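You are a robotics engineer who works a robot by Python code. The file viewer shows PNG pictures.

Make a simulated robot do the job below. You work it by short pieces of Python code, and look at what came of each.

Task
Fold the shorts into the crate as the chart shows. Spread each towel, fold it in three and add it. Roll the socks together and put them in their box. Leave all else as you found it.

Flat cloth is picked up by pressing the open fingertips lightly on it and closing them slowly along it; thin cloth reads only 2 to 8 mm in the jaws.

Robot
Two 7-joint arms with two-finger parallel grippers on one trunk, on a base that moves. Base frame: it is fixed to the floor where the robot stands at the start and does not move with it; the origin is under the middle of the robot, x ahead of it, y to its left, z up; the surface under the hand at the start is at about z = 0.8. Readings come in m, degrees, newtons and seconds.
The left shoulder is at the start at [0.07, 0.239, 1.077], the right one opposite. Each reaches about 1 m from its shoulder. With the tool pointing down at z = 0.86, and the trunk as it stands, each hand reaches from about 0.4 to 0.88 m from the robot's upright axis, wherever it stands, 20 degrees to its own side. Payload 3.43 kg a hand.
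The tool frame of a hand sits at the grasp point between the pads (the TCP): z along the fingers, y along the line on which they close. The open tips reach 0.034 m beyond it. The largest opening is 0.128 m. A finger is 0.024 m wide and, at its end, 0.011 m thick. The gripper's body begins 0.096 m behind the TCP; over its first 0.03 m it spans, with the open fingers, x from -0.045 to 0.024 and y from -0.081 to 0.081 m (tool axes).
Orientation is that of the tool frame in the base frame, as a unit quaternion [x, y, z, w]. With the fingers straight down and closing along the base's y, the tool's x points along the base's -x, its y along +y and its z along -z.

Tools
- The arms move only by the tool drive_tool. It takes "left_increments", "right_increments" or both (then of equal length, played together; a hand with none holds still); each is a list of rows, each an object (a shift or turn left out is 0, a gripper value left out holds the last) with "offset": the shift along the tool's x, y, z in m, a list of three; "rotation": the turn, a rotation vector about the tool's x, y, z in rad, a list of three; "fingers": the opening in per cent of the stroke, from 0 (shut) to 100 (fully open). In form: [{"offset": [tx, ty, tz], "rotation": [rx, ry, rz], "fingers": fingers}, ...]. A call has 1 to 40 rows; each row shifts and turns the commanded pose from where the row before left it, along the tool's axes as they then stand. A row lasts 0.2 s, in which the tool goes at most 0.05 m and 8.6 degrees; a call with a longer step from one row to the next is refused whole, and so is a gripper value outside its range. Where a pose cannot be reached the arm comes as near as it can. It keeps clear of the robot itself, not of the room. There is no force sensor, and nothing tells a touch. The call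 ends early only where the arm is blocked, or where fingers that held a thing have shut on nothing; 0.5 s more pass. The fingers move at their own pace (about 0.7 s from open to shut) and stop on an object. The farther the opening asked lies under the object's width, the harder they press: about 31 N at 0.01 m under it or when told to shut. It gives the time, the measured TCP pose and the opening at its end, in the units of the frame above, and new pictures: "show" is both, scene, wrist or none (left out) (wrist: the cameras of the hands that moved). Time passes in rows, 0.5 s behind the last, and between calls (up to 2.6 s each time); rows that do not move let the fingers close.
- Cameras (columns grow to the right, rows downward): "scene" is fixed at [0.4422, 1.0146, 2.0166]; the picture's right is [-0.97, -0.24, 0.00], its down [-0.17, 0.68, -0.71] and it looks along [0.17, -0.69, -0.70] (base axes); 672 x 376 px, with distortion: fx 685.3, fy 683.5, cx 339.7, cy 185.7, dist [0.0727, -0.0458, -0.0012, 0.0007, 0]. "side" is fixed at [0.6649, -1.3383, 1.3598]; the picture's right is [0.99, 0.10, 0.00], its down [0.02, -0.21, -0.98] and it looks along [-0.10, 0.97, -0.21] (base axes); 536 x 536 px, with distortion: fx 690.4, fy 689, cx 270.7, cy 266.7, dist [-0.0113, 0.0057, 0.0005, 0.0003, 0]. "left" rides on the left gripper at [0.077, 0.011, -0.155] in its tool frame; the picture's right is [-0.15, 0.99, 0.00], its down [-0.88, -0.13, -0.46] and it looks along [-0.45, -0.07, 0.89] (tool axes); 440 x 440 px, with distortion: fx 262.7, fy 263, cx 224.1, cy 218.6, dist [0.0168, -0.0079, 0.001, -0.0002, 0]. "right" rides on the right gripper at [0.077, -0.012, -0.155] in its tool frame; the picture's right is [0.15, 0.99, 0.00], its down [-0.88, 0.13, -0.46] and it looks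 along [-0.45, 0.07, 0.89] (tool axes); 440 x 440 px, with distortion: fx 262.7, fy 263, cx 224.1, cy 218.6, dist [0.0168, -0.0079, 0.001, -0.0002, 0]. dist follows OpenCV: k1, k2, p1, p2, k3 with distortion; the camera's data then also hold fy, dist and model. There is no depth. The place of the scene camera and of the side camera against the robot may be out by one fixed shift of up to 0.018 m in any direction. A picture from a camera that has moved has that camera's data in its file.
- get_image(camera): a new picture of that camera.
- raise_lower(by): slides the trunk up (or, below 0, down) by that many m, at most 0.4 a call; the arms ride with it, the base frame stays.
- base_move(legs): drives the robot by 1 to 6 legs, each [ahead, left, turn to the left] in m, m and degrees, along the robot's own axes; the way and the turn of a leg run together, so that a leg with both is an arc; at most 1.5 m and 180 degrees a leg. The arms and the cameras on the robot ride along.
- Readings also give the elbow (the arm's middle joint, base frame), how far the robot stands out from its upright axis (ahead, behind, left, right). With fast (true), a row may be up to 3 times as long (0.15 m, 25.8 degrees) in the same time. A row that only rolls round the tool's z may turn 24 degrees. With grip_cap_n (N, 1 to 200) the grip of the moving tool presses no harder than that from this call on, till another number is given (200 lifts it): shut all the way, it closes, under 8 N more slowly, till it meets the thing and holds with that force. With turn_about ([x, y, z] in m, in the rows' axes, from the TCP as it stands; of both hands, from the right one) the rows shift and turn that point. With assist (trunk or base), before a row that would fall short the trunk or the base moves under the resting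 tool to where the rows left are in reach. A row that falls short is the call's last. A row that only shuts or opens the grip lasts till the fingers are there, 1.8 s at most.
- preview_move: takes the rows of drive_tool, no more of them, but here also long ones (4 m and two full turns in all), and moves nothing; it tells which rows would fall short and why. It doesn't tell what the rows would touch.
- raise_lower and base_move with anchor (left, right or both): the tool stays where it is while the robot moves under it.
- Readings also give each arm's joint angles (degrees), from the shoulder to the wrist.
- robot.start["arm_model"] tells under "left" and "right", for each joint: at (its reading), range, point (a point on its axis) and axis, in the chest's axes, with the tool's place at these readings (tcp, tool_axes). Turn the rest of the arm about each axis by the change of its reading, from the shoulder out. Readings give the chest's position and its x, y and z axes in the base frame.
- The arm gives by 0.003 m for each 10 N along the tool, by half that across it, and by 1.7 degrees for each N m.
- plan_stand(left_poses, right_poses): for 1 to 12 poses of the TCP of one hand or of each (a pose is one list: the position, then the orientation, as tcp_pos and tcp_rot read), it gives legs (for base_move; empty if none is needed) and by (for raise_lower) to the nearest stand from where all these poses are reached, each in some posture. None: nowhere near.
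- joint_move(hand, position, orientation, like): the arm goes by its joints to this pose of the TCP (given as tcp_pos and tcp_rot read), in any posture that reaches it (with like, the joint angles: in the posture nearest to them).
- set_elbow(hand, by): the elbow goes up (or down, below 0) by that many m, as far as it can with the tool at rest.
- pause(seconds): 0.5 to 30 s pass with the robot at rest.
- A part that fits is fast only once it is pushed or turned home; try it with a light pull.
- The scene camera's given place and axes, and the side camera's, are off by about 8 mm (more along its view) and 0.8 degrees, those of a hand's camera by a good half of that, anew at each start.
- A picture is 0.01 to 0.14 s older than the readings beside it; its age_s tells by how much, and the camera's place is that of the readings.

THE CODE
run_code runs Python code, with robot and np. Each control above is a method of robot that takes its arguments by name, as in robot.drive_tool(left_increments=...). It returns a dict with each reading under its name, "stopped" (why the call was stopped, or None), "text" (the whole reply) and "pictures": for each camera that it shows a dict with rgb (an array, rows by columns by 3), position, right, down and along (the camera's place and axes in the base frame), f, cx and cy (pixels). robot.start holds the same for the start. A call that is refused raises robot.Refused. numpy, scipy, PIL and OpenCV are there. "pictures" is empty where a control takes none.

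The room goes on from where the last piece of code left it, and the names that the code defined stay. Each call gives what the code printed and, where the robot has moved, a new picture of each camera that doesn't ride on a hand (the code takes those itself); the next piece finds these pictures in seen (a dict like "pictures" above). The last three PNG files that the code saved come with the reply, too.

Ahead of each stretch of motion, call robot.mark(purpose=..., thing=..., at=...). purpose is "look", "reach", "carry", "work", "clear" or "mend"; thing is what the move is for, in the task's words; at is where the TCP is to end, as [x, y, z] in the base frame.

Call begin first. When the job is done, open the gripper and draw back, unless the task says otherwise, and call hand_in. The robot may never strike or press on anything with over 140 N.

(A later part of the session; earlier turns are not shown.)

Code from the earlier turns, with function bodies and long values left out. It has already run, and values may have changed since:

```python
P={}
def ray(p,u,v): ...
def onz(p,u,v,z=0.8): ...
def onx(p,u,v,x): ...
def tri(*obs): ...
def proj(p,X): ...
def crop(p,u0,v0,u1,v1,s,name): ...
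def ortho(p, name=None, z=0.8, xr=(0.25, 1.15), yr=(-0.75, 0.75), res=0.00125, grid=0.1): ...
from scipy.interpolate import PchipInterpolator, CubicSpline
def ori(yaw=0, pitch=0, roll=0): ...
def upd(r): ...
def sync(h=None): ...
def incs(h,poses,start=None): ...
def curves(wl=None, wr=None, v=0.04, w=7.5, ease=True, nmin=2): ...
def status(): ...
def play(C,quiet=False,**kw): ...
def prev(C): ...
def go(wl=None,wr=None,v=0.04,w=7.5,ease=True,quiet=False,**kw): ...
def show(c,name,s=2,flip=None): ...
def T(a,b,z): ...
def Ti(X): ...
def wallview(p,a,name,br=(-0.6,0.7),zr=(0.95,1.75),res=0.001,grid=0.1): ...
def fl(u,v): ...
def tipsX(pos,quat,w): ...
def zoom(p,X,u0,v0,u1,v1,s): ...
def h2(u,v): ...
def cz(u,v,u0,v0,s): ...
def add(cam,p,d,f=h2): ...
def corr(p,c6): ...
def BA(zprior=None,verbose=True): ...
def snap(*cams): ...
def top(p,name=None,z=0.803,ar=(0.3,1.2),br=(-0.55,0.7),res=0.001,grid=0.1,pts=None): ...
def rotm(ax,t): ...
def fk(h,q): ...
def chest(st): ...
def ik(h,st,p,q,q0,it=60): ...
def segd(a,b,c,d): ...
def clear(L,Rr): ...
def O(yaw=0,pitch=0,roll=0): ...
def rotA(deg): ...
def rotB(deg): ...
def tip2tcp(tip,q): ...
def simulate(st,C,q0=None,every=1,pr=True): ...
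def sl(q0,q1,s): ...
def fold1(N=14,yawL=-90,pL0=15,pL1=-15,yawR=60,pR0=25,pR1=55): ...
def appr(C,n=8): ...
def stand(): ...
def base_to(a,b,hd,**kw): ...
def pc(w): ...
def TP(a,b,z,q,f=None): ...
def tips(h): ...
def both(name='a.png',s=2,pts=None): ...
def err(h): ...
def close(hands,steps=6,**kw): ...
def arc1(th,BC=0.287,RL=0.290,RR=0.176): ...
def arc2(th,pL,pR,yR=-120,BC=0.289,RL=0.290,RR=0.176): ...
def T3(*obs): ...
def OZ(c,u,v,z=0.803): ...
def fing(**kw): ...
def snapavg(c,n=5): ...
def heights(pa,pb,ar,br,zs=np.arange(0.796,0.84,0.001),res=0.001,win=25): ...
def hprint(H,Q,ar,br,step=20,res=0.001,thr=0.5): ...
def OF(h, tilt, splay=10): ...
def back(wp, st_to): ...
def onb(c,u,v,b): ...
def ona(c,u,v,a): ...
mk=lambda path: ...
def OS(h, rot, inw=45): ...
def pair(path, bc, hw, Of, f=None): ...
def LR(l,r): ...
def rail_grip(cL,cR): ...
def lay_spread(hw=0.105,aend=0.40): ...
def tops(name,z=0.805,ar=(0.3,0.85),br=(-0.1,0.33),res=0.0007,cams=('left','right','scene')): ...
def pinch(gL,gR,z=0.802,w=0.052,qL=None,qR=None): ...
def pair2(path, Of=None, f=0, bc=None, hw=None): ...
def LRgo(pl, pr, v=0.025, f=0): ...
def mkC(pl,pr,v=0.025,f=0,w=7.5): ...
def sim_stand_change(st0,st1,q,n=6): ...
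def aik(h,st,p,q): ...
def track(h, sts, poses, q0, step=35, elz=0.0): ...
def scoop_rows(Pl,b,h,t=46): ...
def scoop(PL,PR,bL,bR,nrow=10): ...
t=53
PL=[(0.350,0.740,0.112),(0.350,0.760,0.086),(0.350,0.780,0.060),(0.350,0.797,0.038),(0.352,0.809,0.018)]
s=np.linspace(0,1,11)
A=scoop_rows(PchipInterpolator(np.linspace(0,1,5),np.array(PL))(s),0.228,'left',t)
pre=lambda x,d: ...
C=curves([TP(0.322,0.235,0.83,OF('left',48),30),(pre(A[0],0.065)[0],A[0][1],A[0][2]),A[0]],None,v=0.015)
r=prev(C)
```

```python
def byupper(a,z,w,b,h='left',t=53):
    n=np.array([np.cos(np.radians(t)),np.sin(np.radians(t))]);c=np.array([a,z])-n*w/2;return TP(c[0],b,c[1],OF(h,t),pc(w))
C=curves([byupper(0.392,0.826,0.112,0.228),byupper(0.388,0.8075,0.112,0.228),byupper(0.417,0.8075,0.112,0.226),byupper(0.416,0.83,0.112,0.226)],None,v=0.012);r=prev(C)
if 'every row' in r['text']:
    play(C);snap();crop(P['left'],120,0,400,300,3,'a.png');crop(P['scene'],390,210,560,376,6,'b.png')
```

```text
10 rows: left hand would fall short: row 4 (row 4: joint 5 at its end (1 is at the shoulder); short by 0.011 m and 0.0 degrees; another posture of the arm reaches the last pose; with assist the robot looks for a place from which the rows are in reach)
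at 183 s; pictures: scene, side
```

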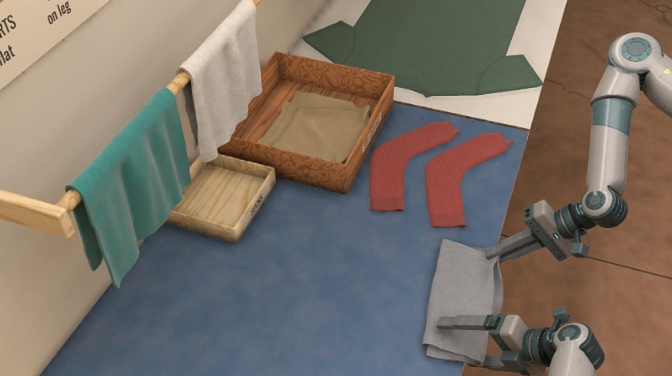

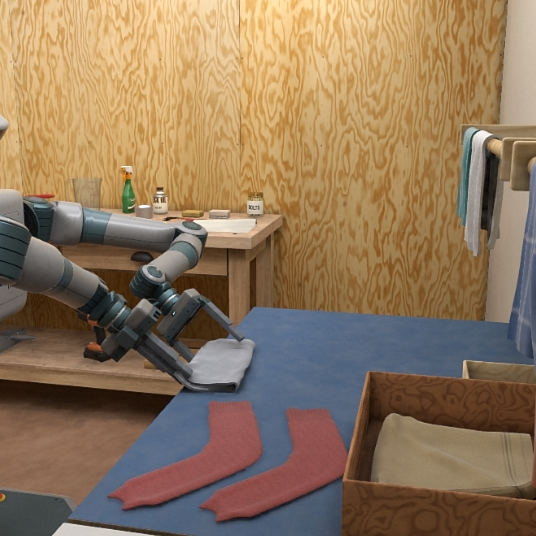

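```python
C=curves([byupper(0.392,0.826,0.112,0.228,t=49),byupper(0.388,0.8075,0.112,0.228,t=49),byupper(0.417,0.8075,0.112,0.226,t=49),byupper(0.416,0.83,0.112,0.226,t=50)],None,v=0.012);r=prev(C)
if 'every row' in r['text']:
    play(C);snap();crop(P['left'],120,0,400,300,3,'a.png');crop(P['scene'],390,210,560,376,6,'b.png')
```

```text
10 rows: every row is in reach
left [0.3779, 0.1916, 0.8085] err mm [ 0.6 -0.7 -0.1] deg 0.2 w 0.1123 J [78.4, 37.6, -97.2, 130.1, -157.4, 80.0, 6.1] elb [0.228, 0.586, 0.998]
right [0.3338, -0.0287, 0.8398] err mm [-0.3 -0.6  0.1] deg 0.4 w 0.0084 J [104.7, 36.4, -122.4, 134.7, -149.9, 68.2, 24.2] elb [0.13, -0.356, 1.149]
clock 185.6 base [-0.2391, 0.1551, -5.9] chest [-0.237, 0.1577, 1.0735]
at 186 s; pictures: scene, side, a.png, b.png
```

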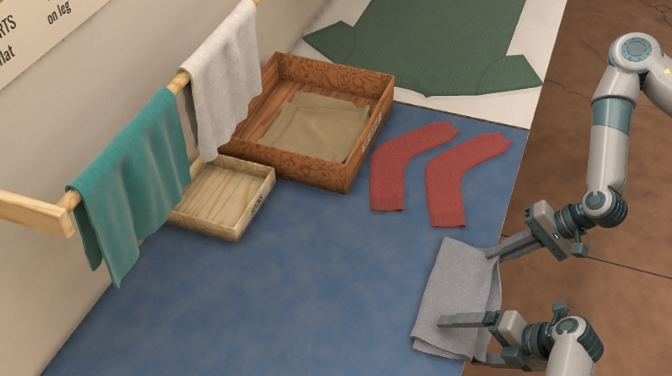

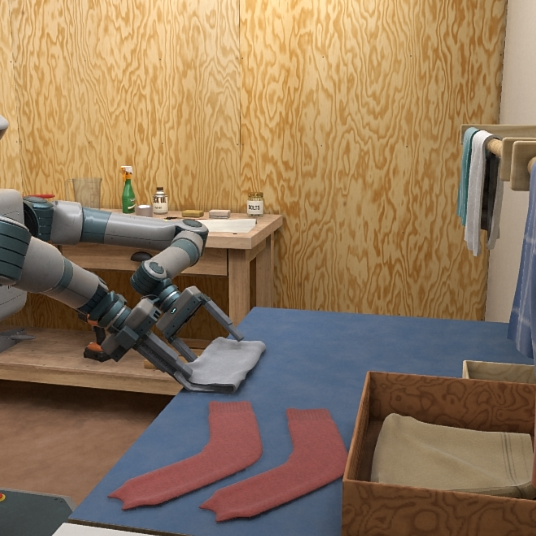

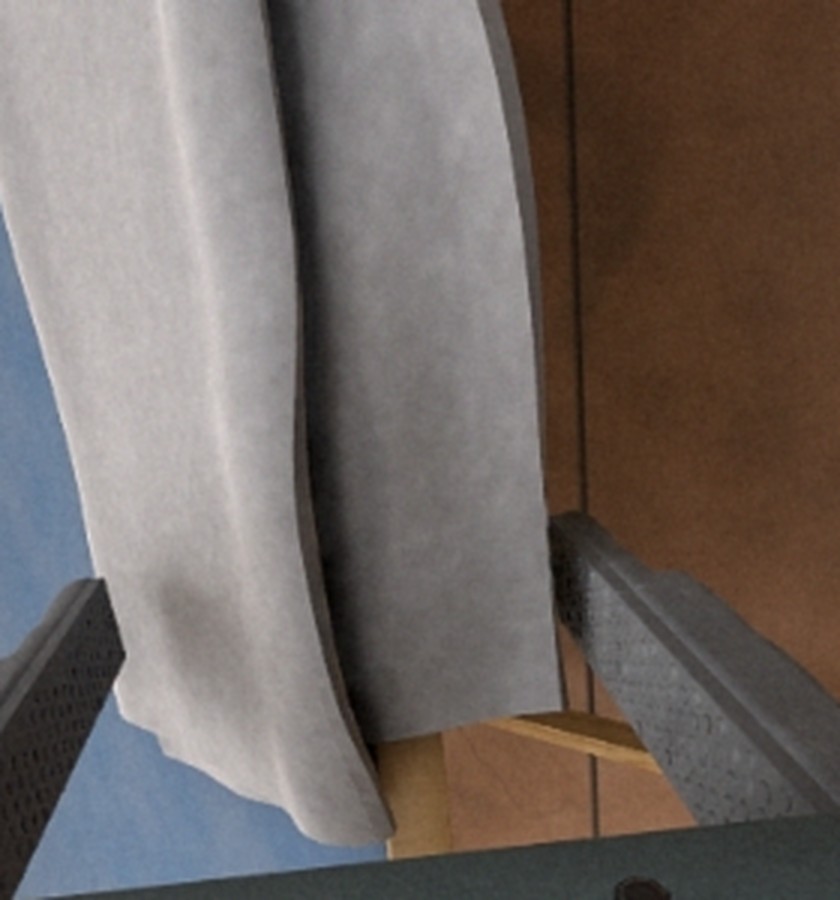

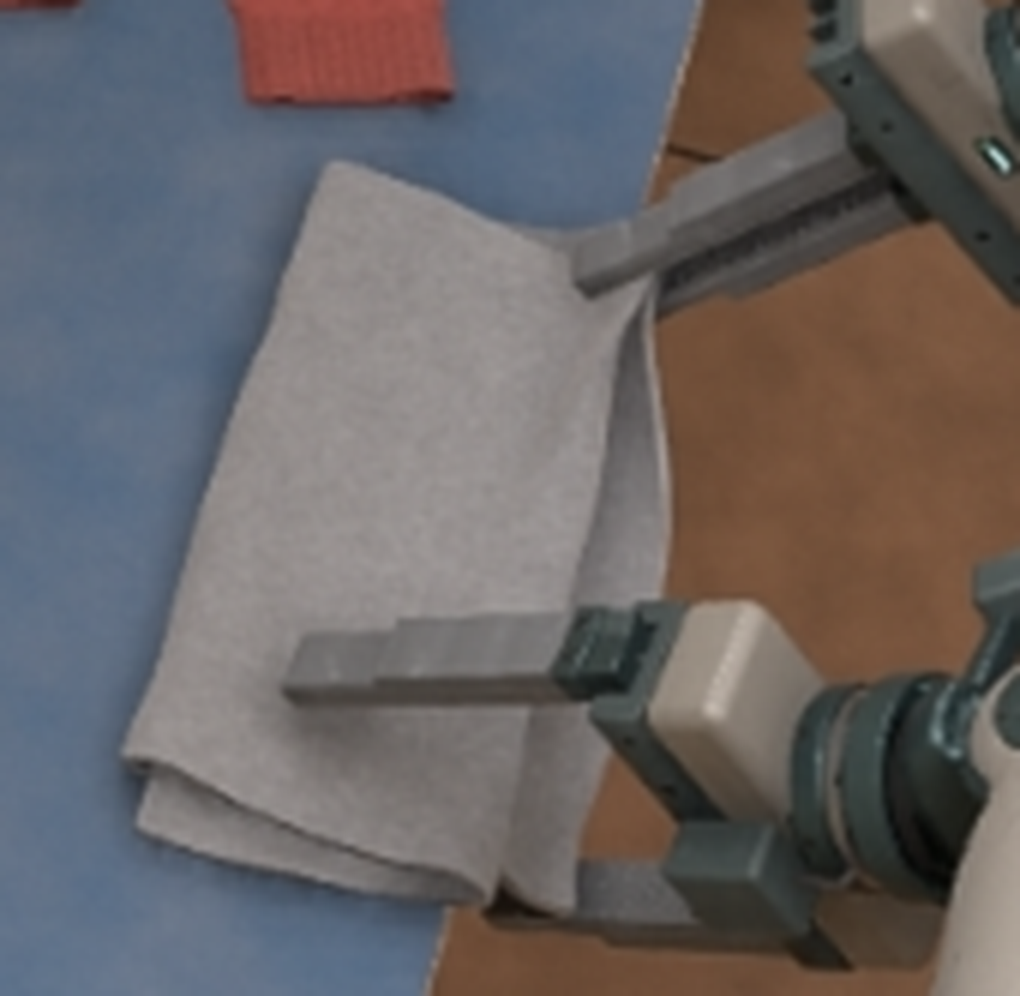

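```python
lc=lambda u,v:(P['left'],*cz(u,v,120,0,3));sc=lambda u,v:(P['scene'],*cz(u,v,390,210,6))
print('L1',T3(lc(394,832),sc(490,900)),'tail',T3(lc(562,711),sc(572,912)),'L2',T3(lc(120,712),sc(124,755)),'flap',T3(lc(163,750),sc(138,828)))
top(P['scene'],'a.png',z=0.81,ar=(0.28,0.52),br=(-0.06,0.33),res=0.0004,grid=0.025)
```

```text
L1 (array([0.3415, 0.2724, 0.8089]), [0.0, 0.0]) tail (array([0.3158, 0.2486, 0.7803]), [0.0009, 0.0009]) L2 (array([0.4677, 0.2673, 0.8168]), [0.0018, 0.0018]) flap (array([0.4579, 0.2842, 0.807 ]), [0.0007, 0.0007])
at 186 s; pictures: a.png
```

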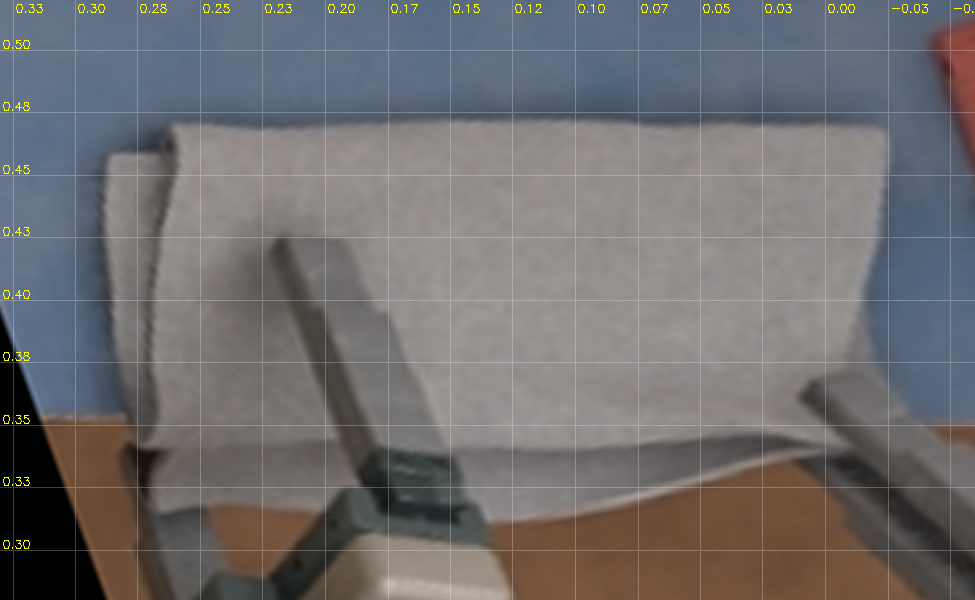

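```python
robot.mark(purpose='mend',thing='the grey towel, uneven edge at the left',at=list(T(0.31,0.243,0.85)))
W=scoop_rows([(0.298,0.783,0.09),(0.298,0.813,0.045),(0.332,0.809,0.042),(0.348,0.8055,0.04)],0.243,'left',48)
C=curves(W,None,v=0.018)
E=scoop_rows([(0.351,0.808,0.03),(0.353,0.811,0.016),(0.3545,0.813,0.008)],0.243,'left',48)
C['left']+=[(E[0][0],E[0][1],pc(0.04)),(E[1][0],E[1][1],pc(0.026)),(E[2][0],E[2][1],pc(0.014)),(E[2][0],E[2][1],0)]
r=prev(C)
if 'every row' in r['text']:
    play(C);snap();crop(P['left'],120,0,400,300,3,'a.png');crop(P['scene'],390,210,560,376,6,'b.png')
```

```text
13 rows: every row is in reach
left [0.3577, 0.2109, 0.8391] err mm [ 0.5 -0.7  0.7] deg 0.2 w 0.0053 J [81.2, 40.8, -94.7, 135.4, -151.3, 82.0, 5.2] elb [0.22, 0.607, 1.018]
right [0.3338, -0.0286, 0.8398] err mm [-0.3 -0.5  0.1] deg 0.4 w 0.0084 J [104.8, 36.5, -122.4, 134.7, -149.8, 68.2, 24.2] elb [0.13, -0.356, 1.149]
clock 189.1 base [-0.2391, 0.1551, -5.9] chest [-0.2371, 0.1577, 1.073]
at 189 s; pictures: scene, side, a.png, b.png
```

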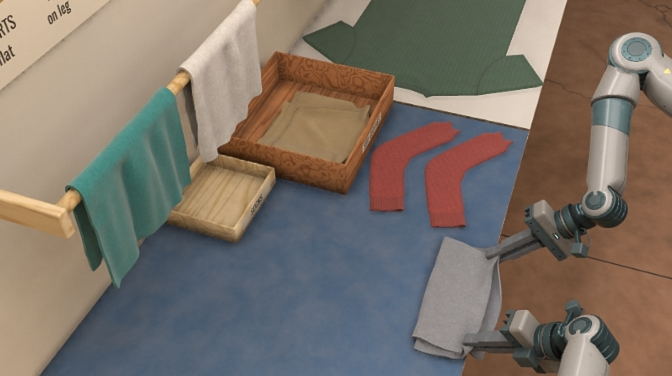

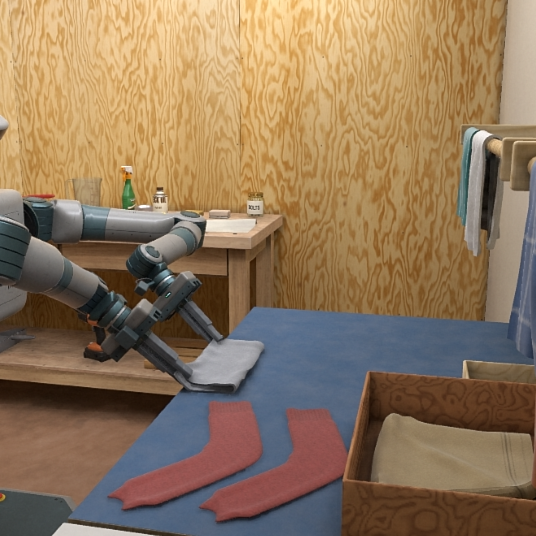

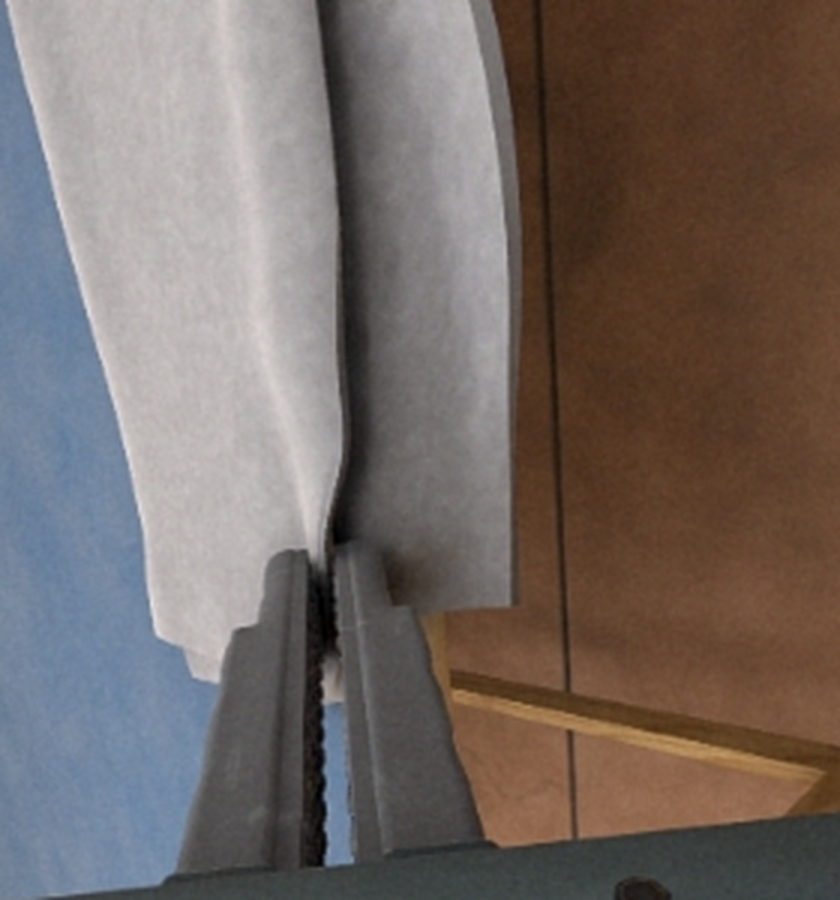

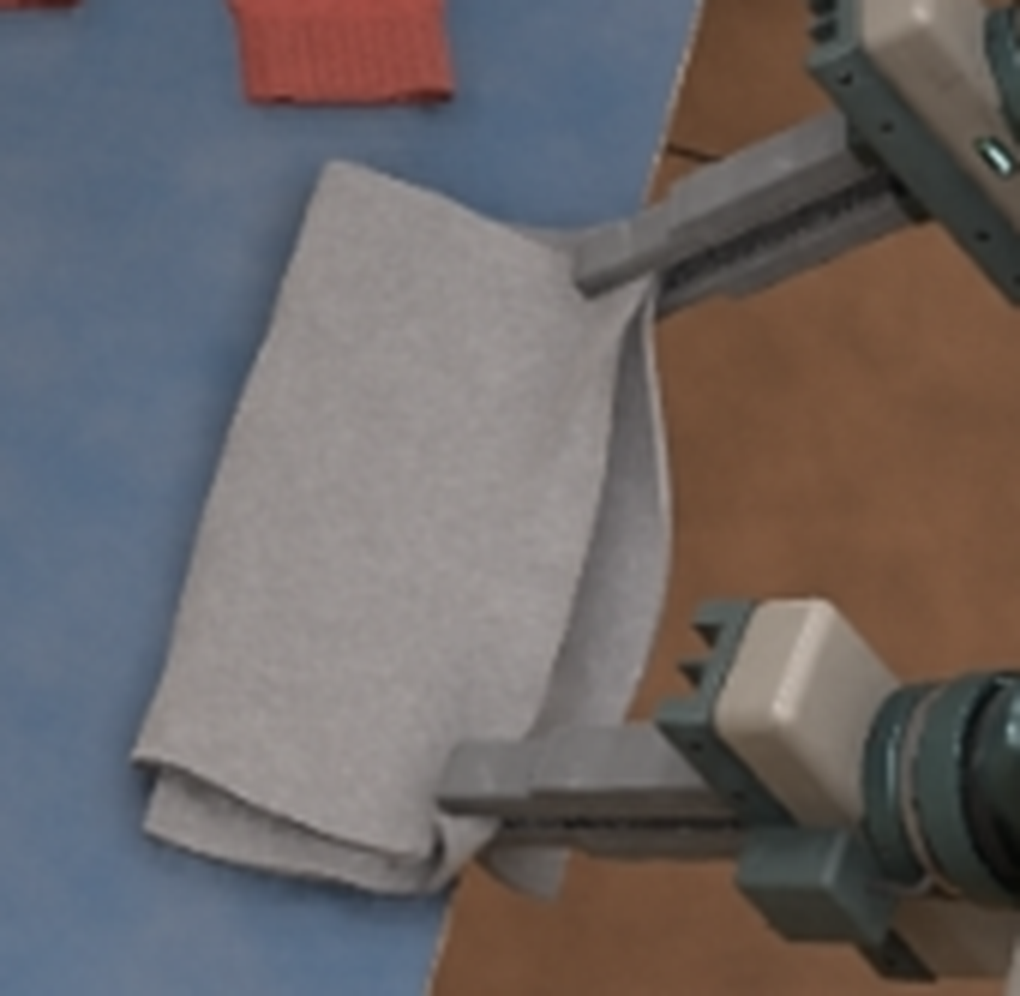

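```python
import inspect
status()
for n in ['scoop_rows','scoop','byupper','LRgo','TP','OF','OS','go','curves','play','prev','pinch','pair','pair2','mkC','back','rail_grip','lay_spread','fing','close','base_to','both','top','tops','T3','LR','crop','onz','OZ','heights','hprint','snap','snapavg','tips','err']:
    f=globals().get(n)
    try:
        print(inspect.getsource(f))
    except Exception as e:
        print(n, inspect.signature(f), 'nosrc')
```

```text
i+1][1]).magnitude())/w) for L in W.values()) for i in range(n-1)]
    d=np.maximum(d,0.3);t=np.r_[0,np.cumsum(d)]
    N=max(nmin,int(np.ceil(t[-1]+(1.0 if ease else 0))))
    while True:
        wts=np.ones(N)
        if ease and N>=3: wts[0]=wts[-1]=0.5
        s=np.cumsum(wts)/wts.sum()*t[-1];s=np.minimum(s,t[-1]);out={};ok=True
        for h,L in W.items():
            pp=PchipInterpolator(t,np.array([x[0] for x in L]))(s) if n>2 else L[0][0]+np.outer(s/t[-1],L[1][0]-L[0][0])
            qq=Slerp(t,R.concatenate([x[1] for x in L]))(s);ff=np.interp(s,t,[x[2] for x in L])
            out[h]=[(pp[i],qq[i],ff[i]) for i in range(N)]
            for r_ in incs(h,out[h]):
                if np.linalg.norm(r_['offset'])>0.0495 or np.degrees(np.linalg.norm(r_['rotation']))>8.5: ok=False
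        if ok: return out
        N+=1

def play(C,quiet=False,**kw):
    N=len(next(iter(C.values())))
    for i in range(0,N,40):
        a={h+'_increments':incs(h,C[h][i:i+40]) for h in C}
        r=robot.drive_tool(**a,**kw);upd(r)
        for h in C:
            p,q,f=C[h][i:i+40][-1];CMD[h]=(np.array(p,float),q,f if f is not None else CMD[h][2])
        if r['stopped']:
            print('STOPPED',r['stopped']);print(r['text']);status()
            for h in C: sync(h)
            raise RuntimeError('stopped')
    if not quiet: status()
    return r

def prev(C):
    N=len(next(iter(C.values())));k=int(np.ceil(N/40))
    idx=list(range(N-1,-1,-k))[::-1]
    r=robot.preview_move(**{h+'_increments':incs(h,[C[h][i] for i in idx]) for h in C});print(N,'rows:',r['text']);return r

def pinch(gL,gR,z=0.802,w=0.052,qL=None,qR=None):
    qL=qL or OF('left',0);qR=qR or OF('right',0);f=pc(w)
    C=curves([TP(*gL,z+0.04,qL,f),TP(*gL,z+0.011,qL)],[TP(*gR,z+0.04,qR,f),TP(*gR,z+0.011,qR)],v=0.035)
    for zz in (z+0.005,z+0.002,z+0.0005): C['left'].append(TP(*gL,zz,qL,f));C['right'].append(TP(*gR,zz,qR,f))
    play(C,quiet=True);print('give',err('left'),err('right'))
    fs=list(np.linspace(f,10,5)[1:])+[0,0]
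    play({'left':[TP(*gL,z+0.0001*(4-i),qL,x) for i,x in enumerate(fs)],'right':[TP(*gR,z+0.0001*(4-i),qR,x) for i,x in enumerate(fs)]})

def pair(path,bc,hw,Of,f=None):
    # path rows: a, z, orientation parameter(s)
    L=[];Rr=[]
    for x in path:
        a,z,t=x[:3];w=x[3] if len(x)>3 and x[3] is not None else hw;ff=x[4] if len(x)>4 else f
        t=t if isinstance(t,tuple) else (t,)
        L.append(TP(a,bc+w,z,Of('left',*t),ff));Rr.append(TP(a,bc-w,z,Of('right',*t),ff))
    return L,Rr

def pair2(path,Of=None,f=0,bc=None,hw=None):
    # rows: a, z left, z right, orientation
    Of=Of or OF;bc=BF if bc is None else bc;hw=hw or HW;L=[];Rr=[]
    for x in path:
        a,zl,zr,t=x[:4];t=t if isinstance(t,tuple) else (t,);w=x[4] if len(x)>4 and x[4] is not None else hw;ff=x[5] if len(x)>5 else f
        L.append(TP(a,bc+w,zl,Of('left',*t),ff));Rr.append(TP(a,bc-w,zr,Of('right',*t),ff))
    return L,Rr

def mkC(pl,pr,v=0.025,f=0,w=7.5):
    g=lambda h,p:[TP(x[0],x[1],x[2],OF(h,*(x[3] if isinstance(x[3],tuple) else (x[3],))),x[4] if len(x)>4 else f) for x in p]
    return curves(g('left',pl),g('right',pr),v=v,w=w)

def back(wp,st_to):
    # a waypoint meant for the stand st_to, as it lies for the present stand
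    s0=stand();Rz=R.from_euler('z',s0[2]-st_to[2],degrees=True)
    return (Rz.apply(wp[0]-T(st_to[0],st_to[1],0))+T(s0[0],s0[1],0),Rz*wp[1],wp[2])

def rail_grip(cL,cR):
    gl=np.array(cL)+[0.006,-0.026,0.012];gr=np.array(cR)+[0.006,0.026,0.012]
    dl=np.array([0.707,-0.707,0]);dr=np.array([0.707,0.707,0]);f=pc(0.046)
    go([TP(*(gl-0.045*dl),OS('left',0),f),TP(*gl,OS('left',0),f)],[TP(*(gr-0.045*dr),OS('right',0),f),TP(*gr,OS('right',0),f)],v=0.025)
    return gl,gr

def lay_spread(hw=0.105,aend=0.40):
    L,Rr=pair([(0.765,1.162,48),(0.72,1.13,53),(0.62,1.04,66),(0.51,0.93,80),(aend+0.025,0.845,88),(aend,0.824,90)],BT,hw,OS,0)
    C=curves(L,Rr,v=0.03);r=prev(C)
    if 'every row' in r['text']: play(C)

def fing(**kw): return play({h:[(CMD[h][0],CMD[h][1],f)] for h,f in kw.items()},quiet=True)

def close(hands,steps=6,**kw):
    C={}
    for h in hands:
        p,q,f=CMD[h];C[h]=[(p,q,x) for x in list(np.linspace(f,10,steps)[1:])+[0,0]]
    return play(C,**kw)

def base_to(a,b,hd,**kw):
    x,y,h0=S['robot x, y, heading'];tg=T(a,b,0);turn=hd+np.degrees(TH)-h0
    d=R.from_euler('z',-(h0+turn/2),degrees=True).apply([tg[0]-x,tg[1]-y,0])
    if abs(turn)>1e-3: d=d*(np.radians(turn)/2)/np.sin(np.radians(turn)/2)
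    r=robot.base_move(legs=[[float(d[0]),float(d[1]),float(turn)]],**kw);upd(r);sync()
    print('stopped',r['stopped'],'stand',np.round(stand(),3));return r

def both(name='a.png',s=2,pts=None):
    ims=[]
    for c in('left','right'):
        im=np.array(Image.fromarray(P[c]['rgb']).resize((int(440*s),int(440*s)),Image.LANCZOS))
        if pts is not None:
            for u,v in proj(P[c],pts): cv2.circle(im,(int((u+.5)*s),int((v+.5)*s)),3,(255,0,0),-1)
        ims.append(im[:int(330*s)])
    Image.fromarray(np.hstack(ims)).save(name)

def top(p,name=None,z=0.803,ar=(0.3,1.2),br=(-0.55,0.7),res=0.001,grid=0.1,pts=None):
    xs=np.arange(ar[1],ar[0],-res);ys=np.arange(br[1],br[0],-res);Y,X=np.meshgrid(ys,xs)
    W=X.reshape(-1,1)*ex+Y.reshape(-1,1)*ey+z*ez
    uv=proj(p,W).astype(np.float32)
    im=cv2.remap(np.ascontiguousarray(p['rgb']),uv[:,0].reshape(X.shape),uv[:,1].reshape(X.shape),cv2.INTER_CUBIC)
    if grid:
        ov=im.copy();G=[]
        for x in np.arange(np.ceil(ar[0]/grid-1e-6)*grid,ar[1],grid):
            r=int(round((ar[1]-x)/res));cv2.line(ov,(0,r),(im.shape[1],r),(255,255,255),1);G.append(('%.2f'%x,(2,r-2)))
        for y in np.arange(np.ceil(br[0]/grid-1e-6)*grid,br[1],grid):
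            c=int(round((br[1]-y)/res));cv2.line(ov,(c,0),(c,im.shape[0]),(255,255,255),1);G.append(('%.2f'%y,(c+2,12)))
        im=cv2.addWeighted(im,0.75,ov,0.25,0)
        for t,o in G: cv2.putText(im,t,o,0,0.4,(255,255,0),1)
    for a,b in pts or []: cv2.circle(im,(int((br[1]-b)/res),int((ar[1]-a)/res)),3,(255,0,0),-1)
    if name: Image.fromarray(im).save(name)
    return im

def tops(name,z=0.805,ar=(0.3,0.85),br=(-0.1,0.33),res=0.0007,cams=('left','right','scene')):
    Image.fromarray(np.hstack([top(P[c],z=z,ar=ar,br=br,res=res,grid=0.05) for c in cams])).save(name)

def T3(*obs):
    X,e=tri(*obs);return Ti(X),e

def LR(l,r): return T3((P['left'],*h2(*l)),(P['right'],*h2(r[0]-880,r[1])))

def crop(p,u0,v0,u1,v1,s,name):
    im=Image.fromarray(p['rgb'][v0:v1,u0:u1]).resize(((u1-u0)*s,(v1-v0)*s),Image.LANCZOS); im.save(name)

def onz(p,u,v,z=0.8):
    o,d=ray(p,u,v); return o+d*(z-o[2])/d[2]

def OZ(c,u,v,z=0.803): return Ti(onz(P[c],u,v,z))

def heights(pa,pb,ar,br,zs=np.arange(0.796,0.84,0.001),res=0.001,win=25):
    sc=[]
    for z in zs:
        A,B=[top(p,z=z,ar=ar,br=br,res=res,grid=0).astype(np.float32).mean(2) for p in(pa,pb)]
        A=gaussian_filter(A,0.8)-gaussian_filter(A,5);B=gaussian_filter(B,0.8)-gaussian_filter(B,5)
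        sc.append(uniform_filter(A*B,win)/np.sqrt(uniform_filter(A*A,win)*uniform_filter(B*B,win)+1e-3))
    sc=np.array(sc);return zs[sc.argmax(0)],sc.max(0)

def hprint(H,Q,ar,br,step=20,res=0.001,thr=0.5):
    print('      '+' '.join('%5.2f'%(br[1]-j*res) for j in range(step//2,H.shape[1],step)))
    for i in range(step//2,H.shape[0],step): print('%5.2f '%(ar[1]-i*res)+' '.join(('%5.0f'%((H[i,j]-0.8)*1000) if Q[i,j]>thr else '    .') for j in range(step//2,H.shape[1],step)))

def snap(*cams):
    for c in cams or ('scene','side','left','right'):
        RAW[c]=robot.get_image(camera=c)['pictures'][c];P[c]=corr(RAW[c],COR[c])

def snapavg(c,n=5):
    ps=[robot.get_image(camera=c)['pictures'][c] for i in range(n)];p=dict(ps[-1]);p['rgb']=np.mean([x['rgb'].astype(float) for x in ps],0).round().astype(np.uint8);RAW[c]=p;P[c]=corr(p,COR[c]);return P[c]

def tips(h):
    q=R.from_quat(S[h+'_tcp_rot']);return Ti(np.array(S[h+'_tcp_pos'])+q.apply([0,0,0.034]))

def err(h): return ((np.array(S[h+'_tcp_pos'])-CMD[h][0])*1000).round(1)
at 189 s; pictures: none, as the robot has not moved
```

```python
status()
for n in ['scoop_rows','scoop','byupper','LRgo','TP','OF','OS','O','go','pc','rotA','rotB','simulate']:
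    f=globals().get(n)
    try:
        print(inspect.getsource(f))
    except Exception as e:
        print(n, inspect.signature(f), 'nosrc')
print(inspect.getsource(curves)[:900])
snap();both('a.png');crop(P['scene'],150,60,560,376,3,'b.png');crop(P['side'],0,200,536,536,2,'c.png')
```

```text
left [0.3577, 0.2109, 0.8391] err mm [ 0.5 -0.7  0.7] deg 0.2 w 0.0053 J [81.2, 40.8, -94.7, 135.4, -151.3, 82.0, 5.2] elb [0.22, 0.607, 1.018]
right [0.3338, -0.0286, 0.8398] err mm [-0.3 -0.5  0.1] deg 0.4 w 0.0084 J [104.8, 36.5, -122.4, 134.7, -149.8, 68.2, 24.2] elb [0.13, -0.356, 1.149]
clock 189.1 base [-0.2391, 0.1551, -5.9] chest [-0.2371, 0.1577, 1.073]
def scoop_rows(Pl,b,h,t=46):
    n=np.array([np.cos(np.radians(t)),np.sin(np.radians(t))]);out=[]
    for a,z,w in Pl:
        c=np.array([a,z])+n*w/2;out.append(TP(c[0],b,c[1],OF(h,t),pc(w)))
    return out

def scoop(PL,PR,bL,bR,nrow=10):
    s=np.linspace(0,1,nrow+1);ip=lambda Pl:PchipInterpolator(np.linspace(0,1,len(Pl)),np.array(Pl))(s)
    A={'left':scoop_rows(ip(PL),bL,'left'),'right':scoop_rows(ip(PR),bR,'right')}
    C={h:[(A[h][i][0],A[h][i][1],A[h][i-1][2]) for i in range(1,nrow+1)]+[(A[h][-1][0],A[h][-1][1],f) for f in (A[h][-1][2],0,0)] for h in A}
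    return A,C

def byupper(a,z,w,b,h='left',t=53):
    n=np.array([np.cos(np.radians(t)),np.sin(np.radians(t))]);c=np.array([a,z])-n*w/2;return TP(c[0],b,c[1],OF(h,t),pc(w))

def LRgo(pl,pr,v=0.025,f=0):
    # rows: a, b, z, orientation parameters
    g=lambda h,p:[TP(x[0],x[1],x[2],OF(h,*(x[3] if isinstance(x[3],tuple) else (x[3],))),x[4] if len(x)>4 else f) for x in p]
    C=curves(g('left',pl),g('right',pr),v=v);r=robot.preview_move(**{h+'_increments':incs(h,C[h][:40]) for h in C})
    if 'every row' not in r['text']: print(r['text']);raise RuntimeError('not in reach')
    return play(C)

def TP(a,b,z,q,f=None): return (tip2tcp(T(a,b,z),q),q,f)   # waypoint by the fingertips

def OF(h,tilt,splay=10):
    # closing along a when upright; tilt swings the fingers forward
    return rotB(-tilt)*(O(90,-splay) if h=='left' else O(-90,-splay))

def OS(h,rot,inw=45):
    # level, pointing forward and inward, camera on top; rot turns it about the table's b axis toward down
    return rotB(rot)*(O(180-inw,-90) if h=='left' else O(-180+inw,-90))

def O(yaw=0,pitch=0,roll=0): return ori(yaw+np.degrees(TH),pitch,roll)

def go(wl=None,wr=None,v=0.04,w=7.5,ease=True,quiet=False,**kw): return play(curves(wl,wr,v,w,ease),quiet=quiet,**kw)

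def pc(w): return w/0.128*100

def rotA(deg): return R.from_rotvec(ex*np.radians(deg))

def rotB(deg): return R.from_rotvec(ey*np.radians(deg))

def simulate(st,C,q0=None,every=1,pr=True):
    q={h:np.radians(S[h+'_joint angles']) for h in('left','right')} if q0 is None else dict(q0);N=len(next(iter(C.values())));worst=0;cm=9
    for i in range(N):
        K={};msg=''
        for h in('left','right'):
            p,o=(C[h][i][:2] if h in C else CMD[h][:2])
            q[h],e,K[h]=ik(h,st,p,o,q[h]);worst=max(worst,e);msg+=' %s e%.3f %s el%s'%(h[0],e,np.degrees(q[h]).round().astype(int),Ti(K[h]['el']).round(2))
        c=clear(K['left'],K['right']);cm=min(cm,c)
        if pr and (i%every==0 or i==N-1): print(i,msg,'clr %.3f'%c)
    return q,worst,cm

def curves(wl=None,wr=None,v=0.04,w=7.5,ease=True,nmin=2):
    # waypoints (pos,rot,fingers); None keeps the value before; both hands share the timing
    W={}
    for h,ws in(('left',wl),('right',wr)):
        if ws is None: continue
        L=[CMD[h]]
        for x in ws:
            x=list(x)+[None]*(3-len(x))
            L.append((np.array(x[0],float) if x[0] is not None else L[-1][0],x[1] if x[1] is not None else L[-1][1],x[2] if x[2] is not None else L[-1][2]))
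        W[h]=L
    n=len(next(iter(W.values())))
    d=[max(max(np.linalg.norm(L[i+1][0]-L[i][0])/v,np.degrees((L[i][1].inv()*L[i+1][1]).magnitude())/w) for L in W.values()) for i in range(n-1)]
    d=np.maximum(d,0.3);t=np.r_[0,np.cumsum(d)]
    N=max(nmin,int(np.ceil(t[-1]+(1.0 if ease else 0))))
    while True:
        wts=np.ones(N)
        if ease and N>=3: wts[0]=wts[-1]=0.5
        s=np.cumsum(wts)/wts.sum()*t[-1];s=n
at 189 s; pictures: a.png, b.png, c.png
```

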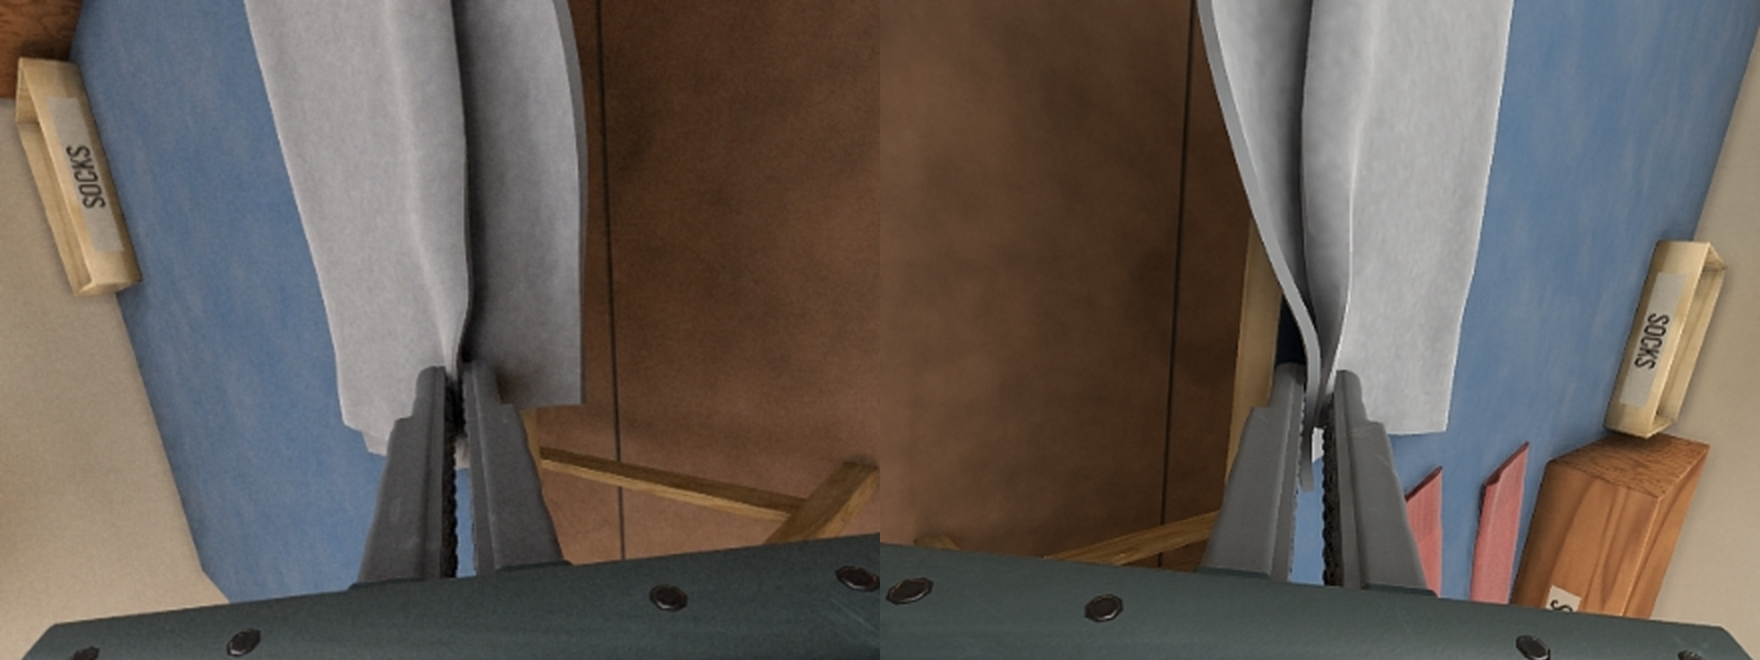

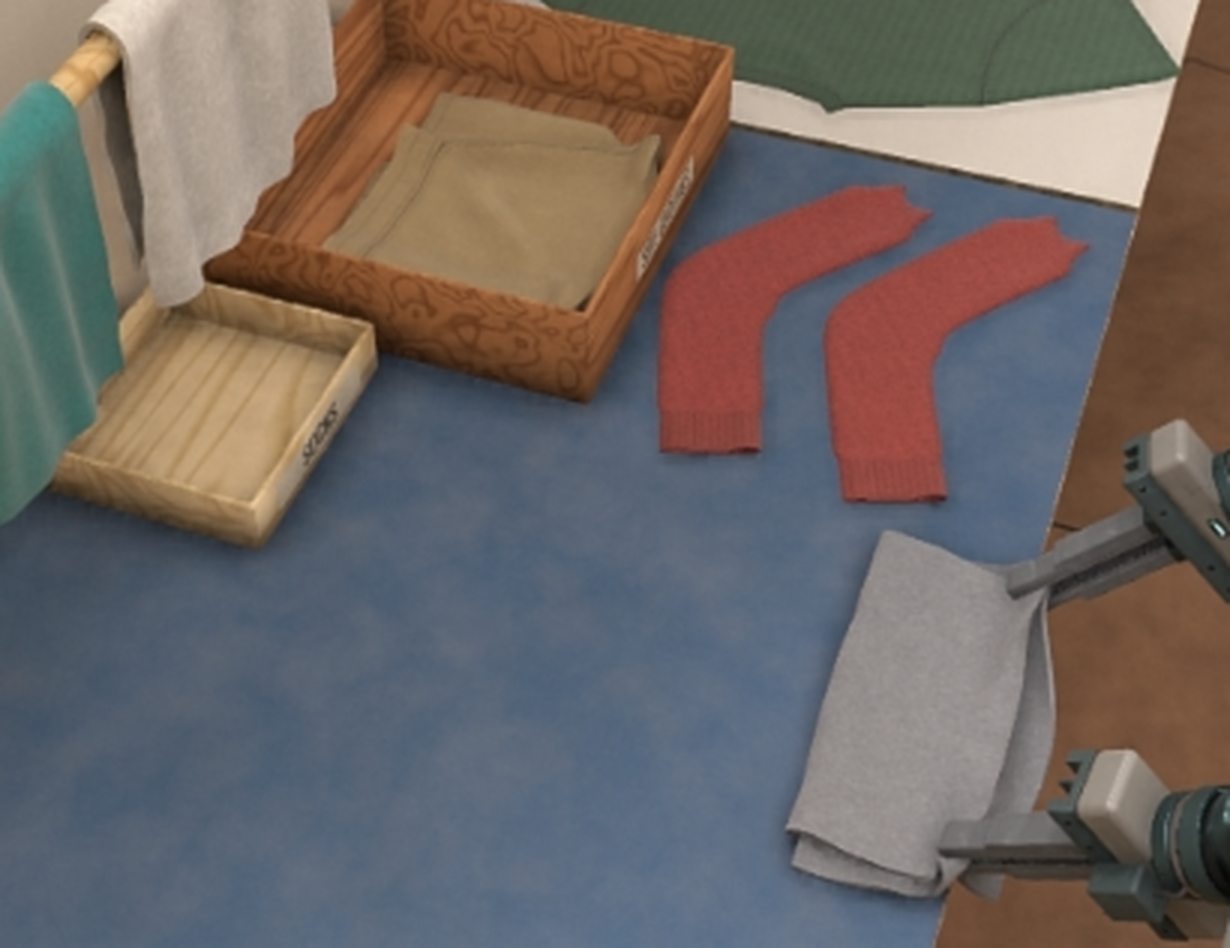

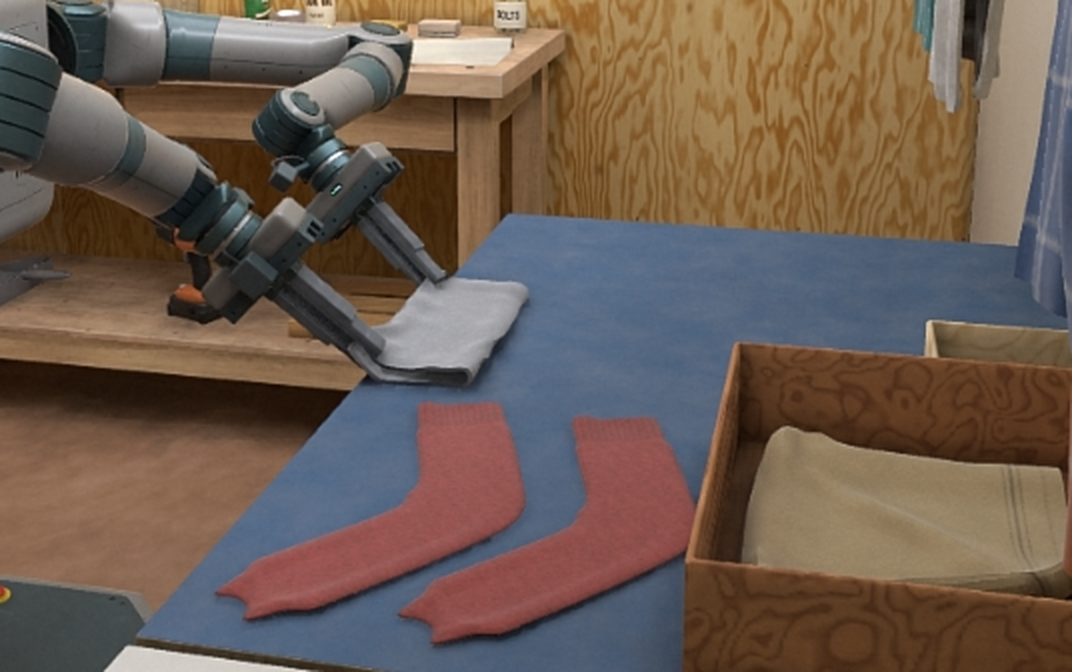

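```python
print([j['range'] for j in robot.start['arm_model']['left']['joints']] if 'joints' in robot.start['arm_model']['left'] else robot.start['arm_model']['left'].keys())
C=curves([TP(0.347,0.243,0.828,OF('left',48),0),TP(0.335,0.243,0.826,OF('left',47),0),TP(0.325,0.243,0.817,OF('left',46),0)],None,v=0.012)
r=prev(C)
if 'every row' in r['text']:
    robot.mark(purpose='mend',thing='grey towel',at=[float(x) for x in C['left'][-1][0]])
    play(C);snap();both('a.png');crop(P['scene'],380,200,560,376,5,'b.png')
```

```text
dict_keys(['at', 'range', 'point', 'axis', 'slides', 'tcp', 'tool_axes'])
5 rows: every row is in reach
left [0.3263, 0.2149, 0.8405] err mm [ 0.3 -0.   0.2] deg 0.2 w 0.0053 J [81.7, 40.9, -94.9, 139.9, -149.1, 85.3, 7.9] elb [0.22, 0.607, 1.021]
right [0.3338, -0.0286, 0.8398] err mm [-0.3 -0.5  0.1] deg 0.4 w 0.0084 J [104.8, 36.5, -122.4, 134.7, -149.9, 68.2, 24.2] elb [0.13, -0.356, 1.149]
clock 190.7 base [-0.2391, 0.1551, -5.9] chest [-0.2371, 0.1577, 1.0733]
at 191 s; pictures: scene, side, a.png, b.png
```

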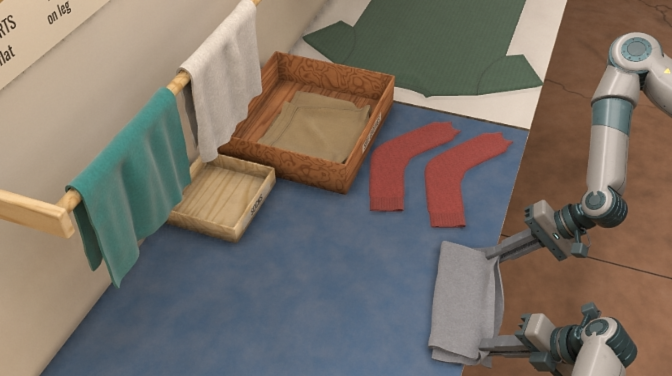

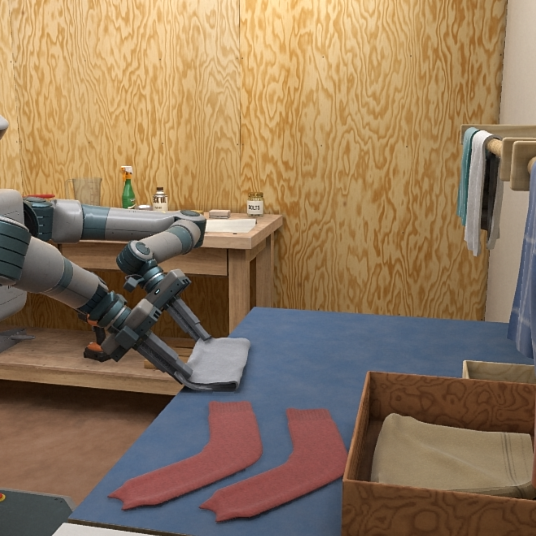

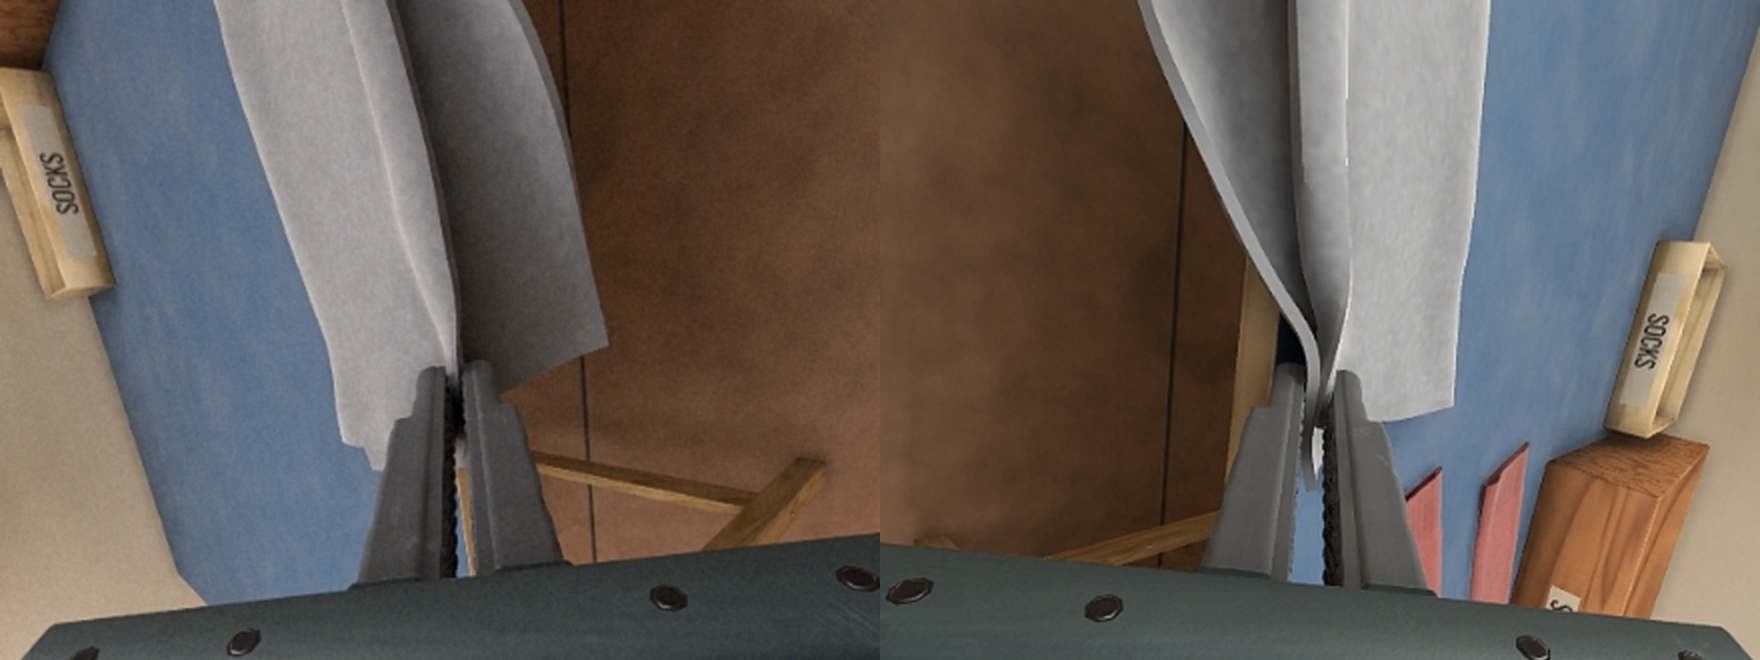

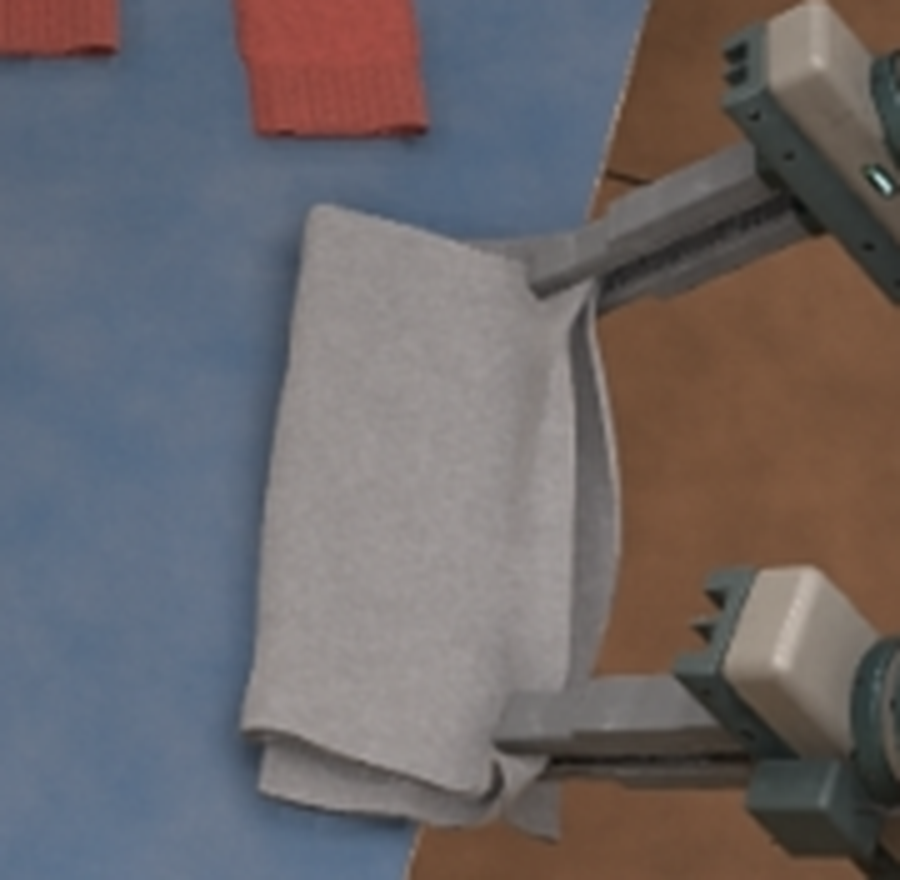

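```python
def sc(u,v,u0=380,v0=200,s=5): return ((u+.5)/s-.5+u0,(v+.5)/s-.5+v0)
print('B corner',T3((P['scene'],*sc(557,840)),(P['left'],*h2(608,344))))
print('L2 top left',T3((P['scene'],*sc(244,730)),(P['left'],*h2(343,440))))
print('inner flap corner',T3((P['scene'],*sc(261,793)),(P['left'],*h2(372,468))))
for uv in [(244,730),(265,500),(310,210)]: print(OZ('scene',*sc(*uv),z=0.812))
print(robot.start['arm_model']['left']['range'])
print(tips('left'),tips('right'))
```

```text
B corner (array([0.3012, 0.2378, 0.749 ]), [0.0011, 0.0011])
L2 top left (array([0.4277, 0.2761, 0.816 ]), [0.0009, 0.0009])
inner flap corner (array([0.4156, 0.2945, 0.8073]), [0.0007, 0.0007])
[0.4285 0.2727 0.812 ]
[0.4488 0.1606 0.812 ]
[ 0.4704 -0.004   0.812 ]
[[-66.0, 170.0], [-23.0, 147.0], [-147.0, 147.0], [2.0, 144.0], [-164.0, 164.0], [-115.0, 115.0], [-172.0, 172.0]]
[0.3253 0.2429 0.8173] [0.3591 0.0137 0.8166]
at 191 s; pictures: none, as the robot has not moved
```

```python
t=46
A1=scoop_rows([(0.308,0.798,0.04),(0.292,0.775,0.085),(0.285,0.745,0.126)],0.238,'left',t)
W=A1+[byupper(0.383,0.818,0.126,0.236,'left',t),byupper(0.385,0.8075,0.126,0.235,'left',t)]
C=curves(W,None,v=0.015)
# fingers lead by one row
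fs=[x[2] for x in C['left']];fs=fs[1:]+fs[-1:]
C['left']=[(p,q,f) for (p,q,_),f in zip(C['left'],fs)]
for a,b in [(0.389,0.2345),(0.398,0.233),(0.408,0.232),(0.417,0.231),(0.423,0.230)]: C['left'].append(byupper(a,0.8075,0.126,b,'left',t+(a-0.385)/0.038*2))
r=prev(C)
if 'every row' in r['text']:
    robot.mark(purpose='mend',thing='grey towel',at=[float(x) for x in C['left'][-1][0]])
    play(C);snap();both('a.png');crop(P['scene'],380,200,560,376,5,'b.png')
```

```text
11 rows: every row is in reach
left [0.3797, 0.1955, 0.7858] err mm [ 0.3 -0.6  2.7] deg 0.4 w 0.126 J [76.5, 38.2, -97.6, 128.4, -158.0, 77.5, 5.5] elb [0.223, 0.59, 0.986]
right [0.3336, -0.0287, 0.8399] err mm [-0.5 -0.6  0.2] deg 0.4 w 0.0084 J [104.8, 36.5, -122.4, 134.7, -149.8, 68.2, 24.2] elb [0.13, -0.356, 1.149]
clock 193.6 base [-0.2391, 0.1551, -5.9] chest [-0.2375, 0.1577, 1.0727]
at 194 s; pictures: scene, side, a.png, b.png
```

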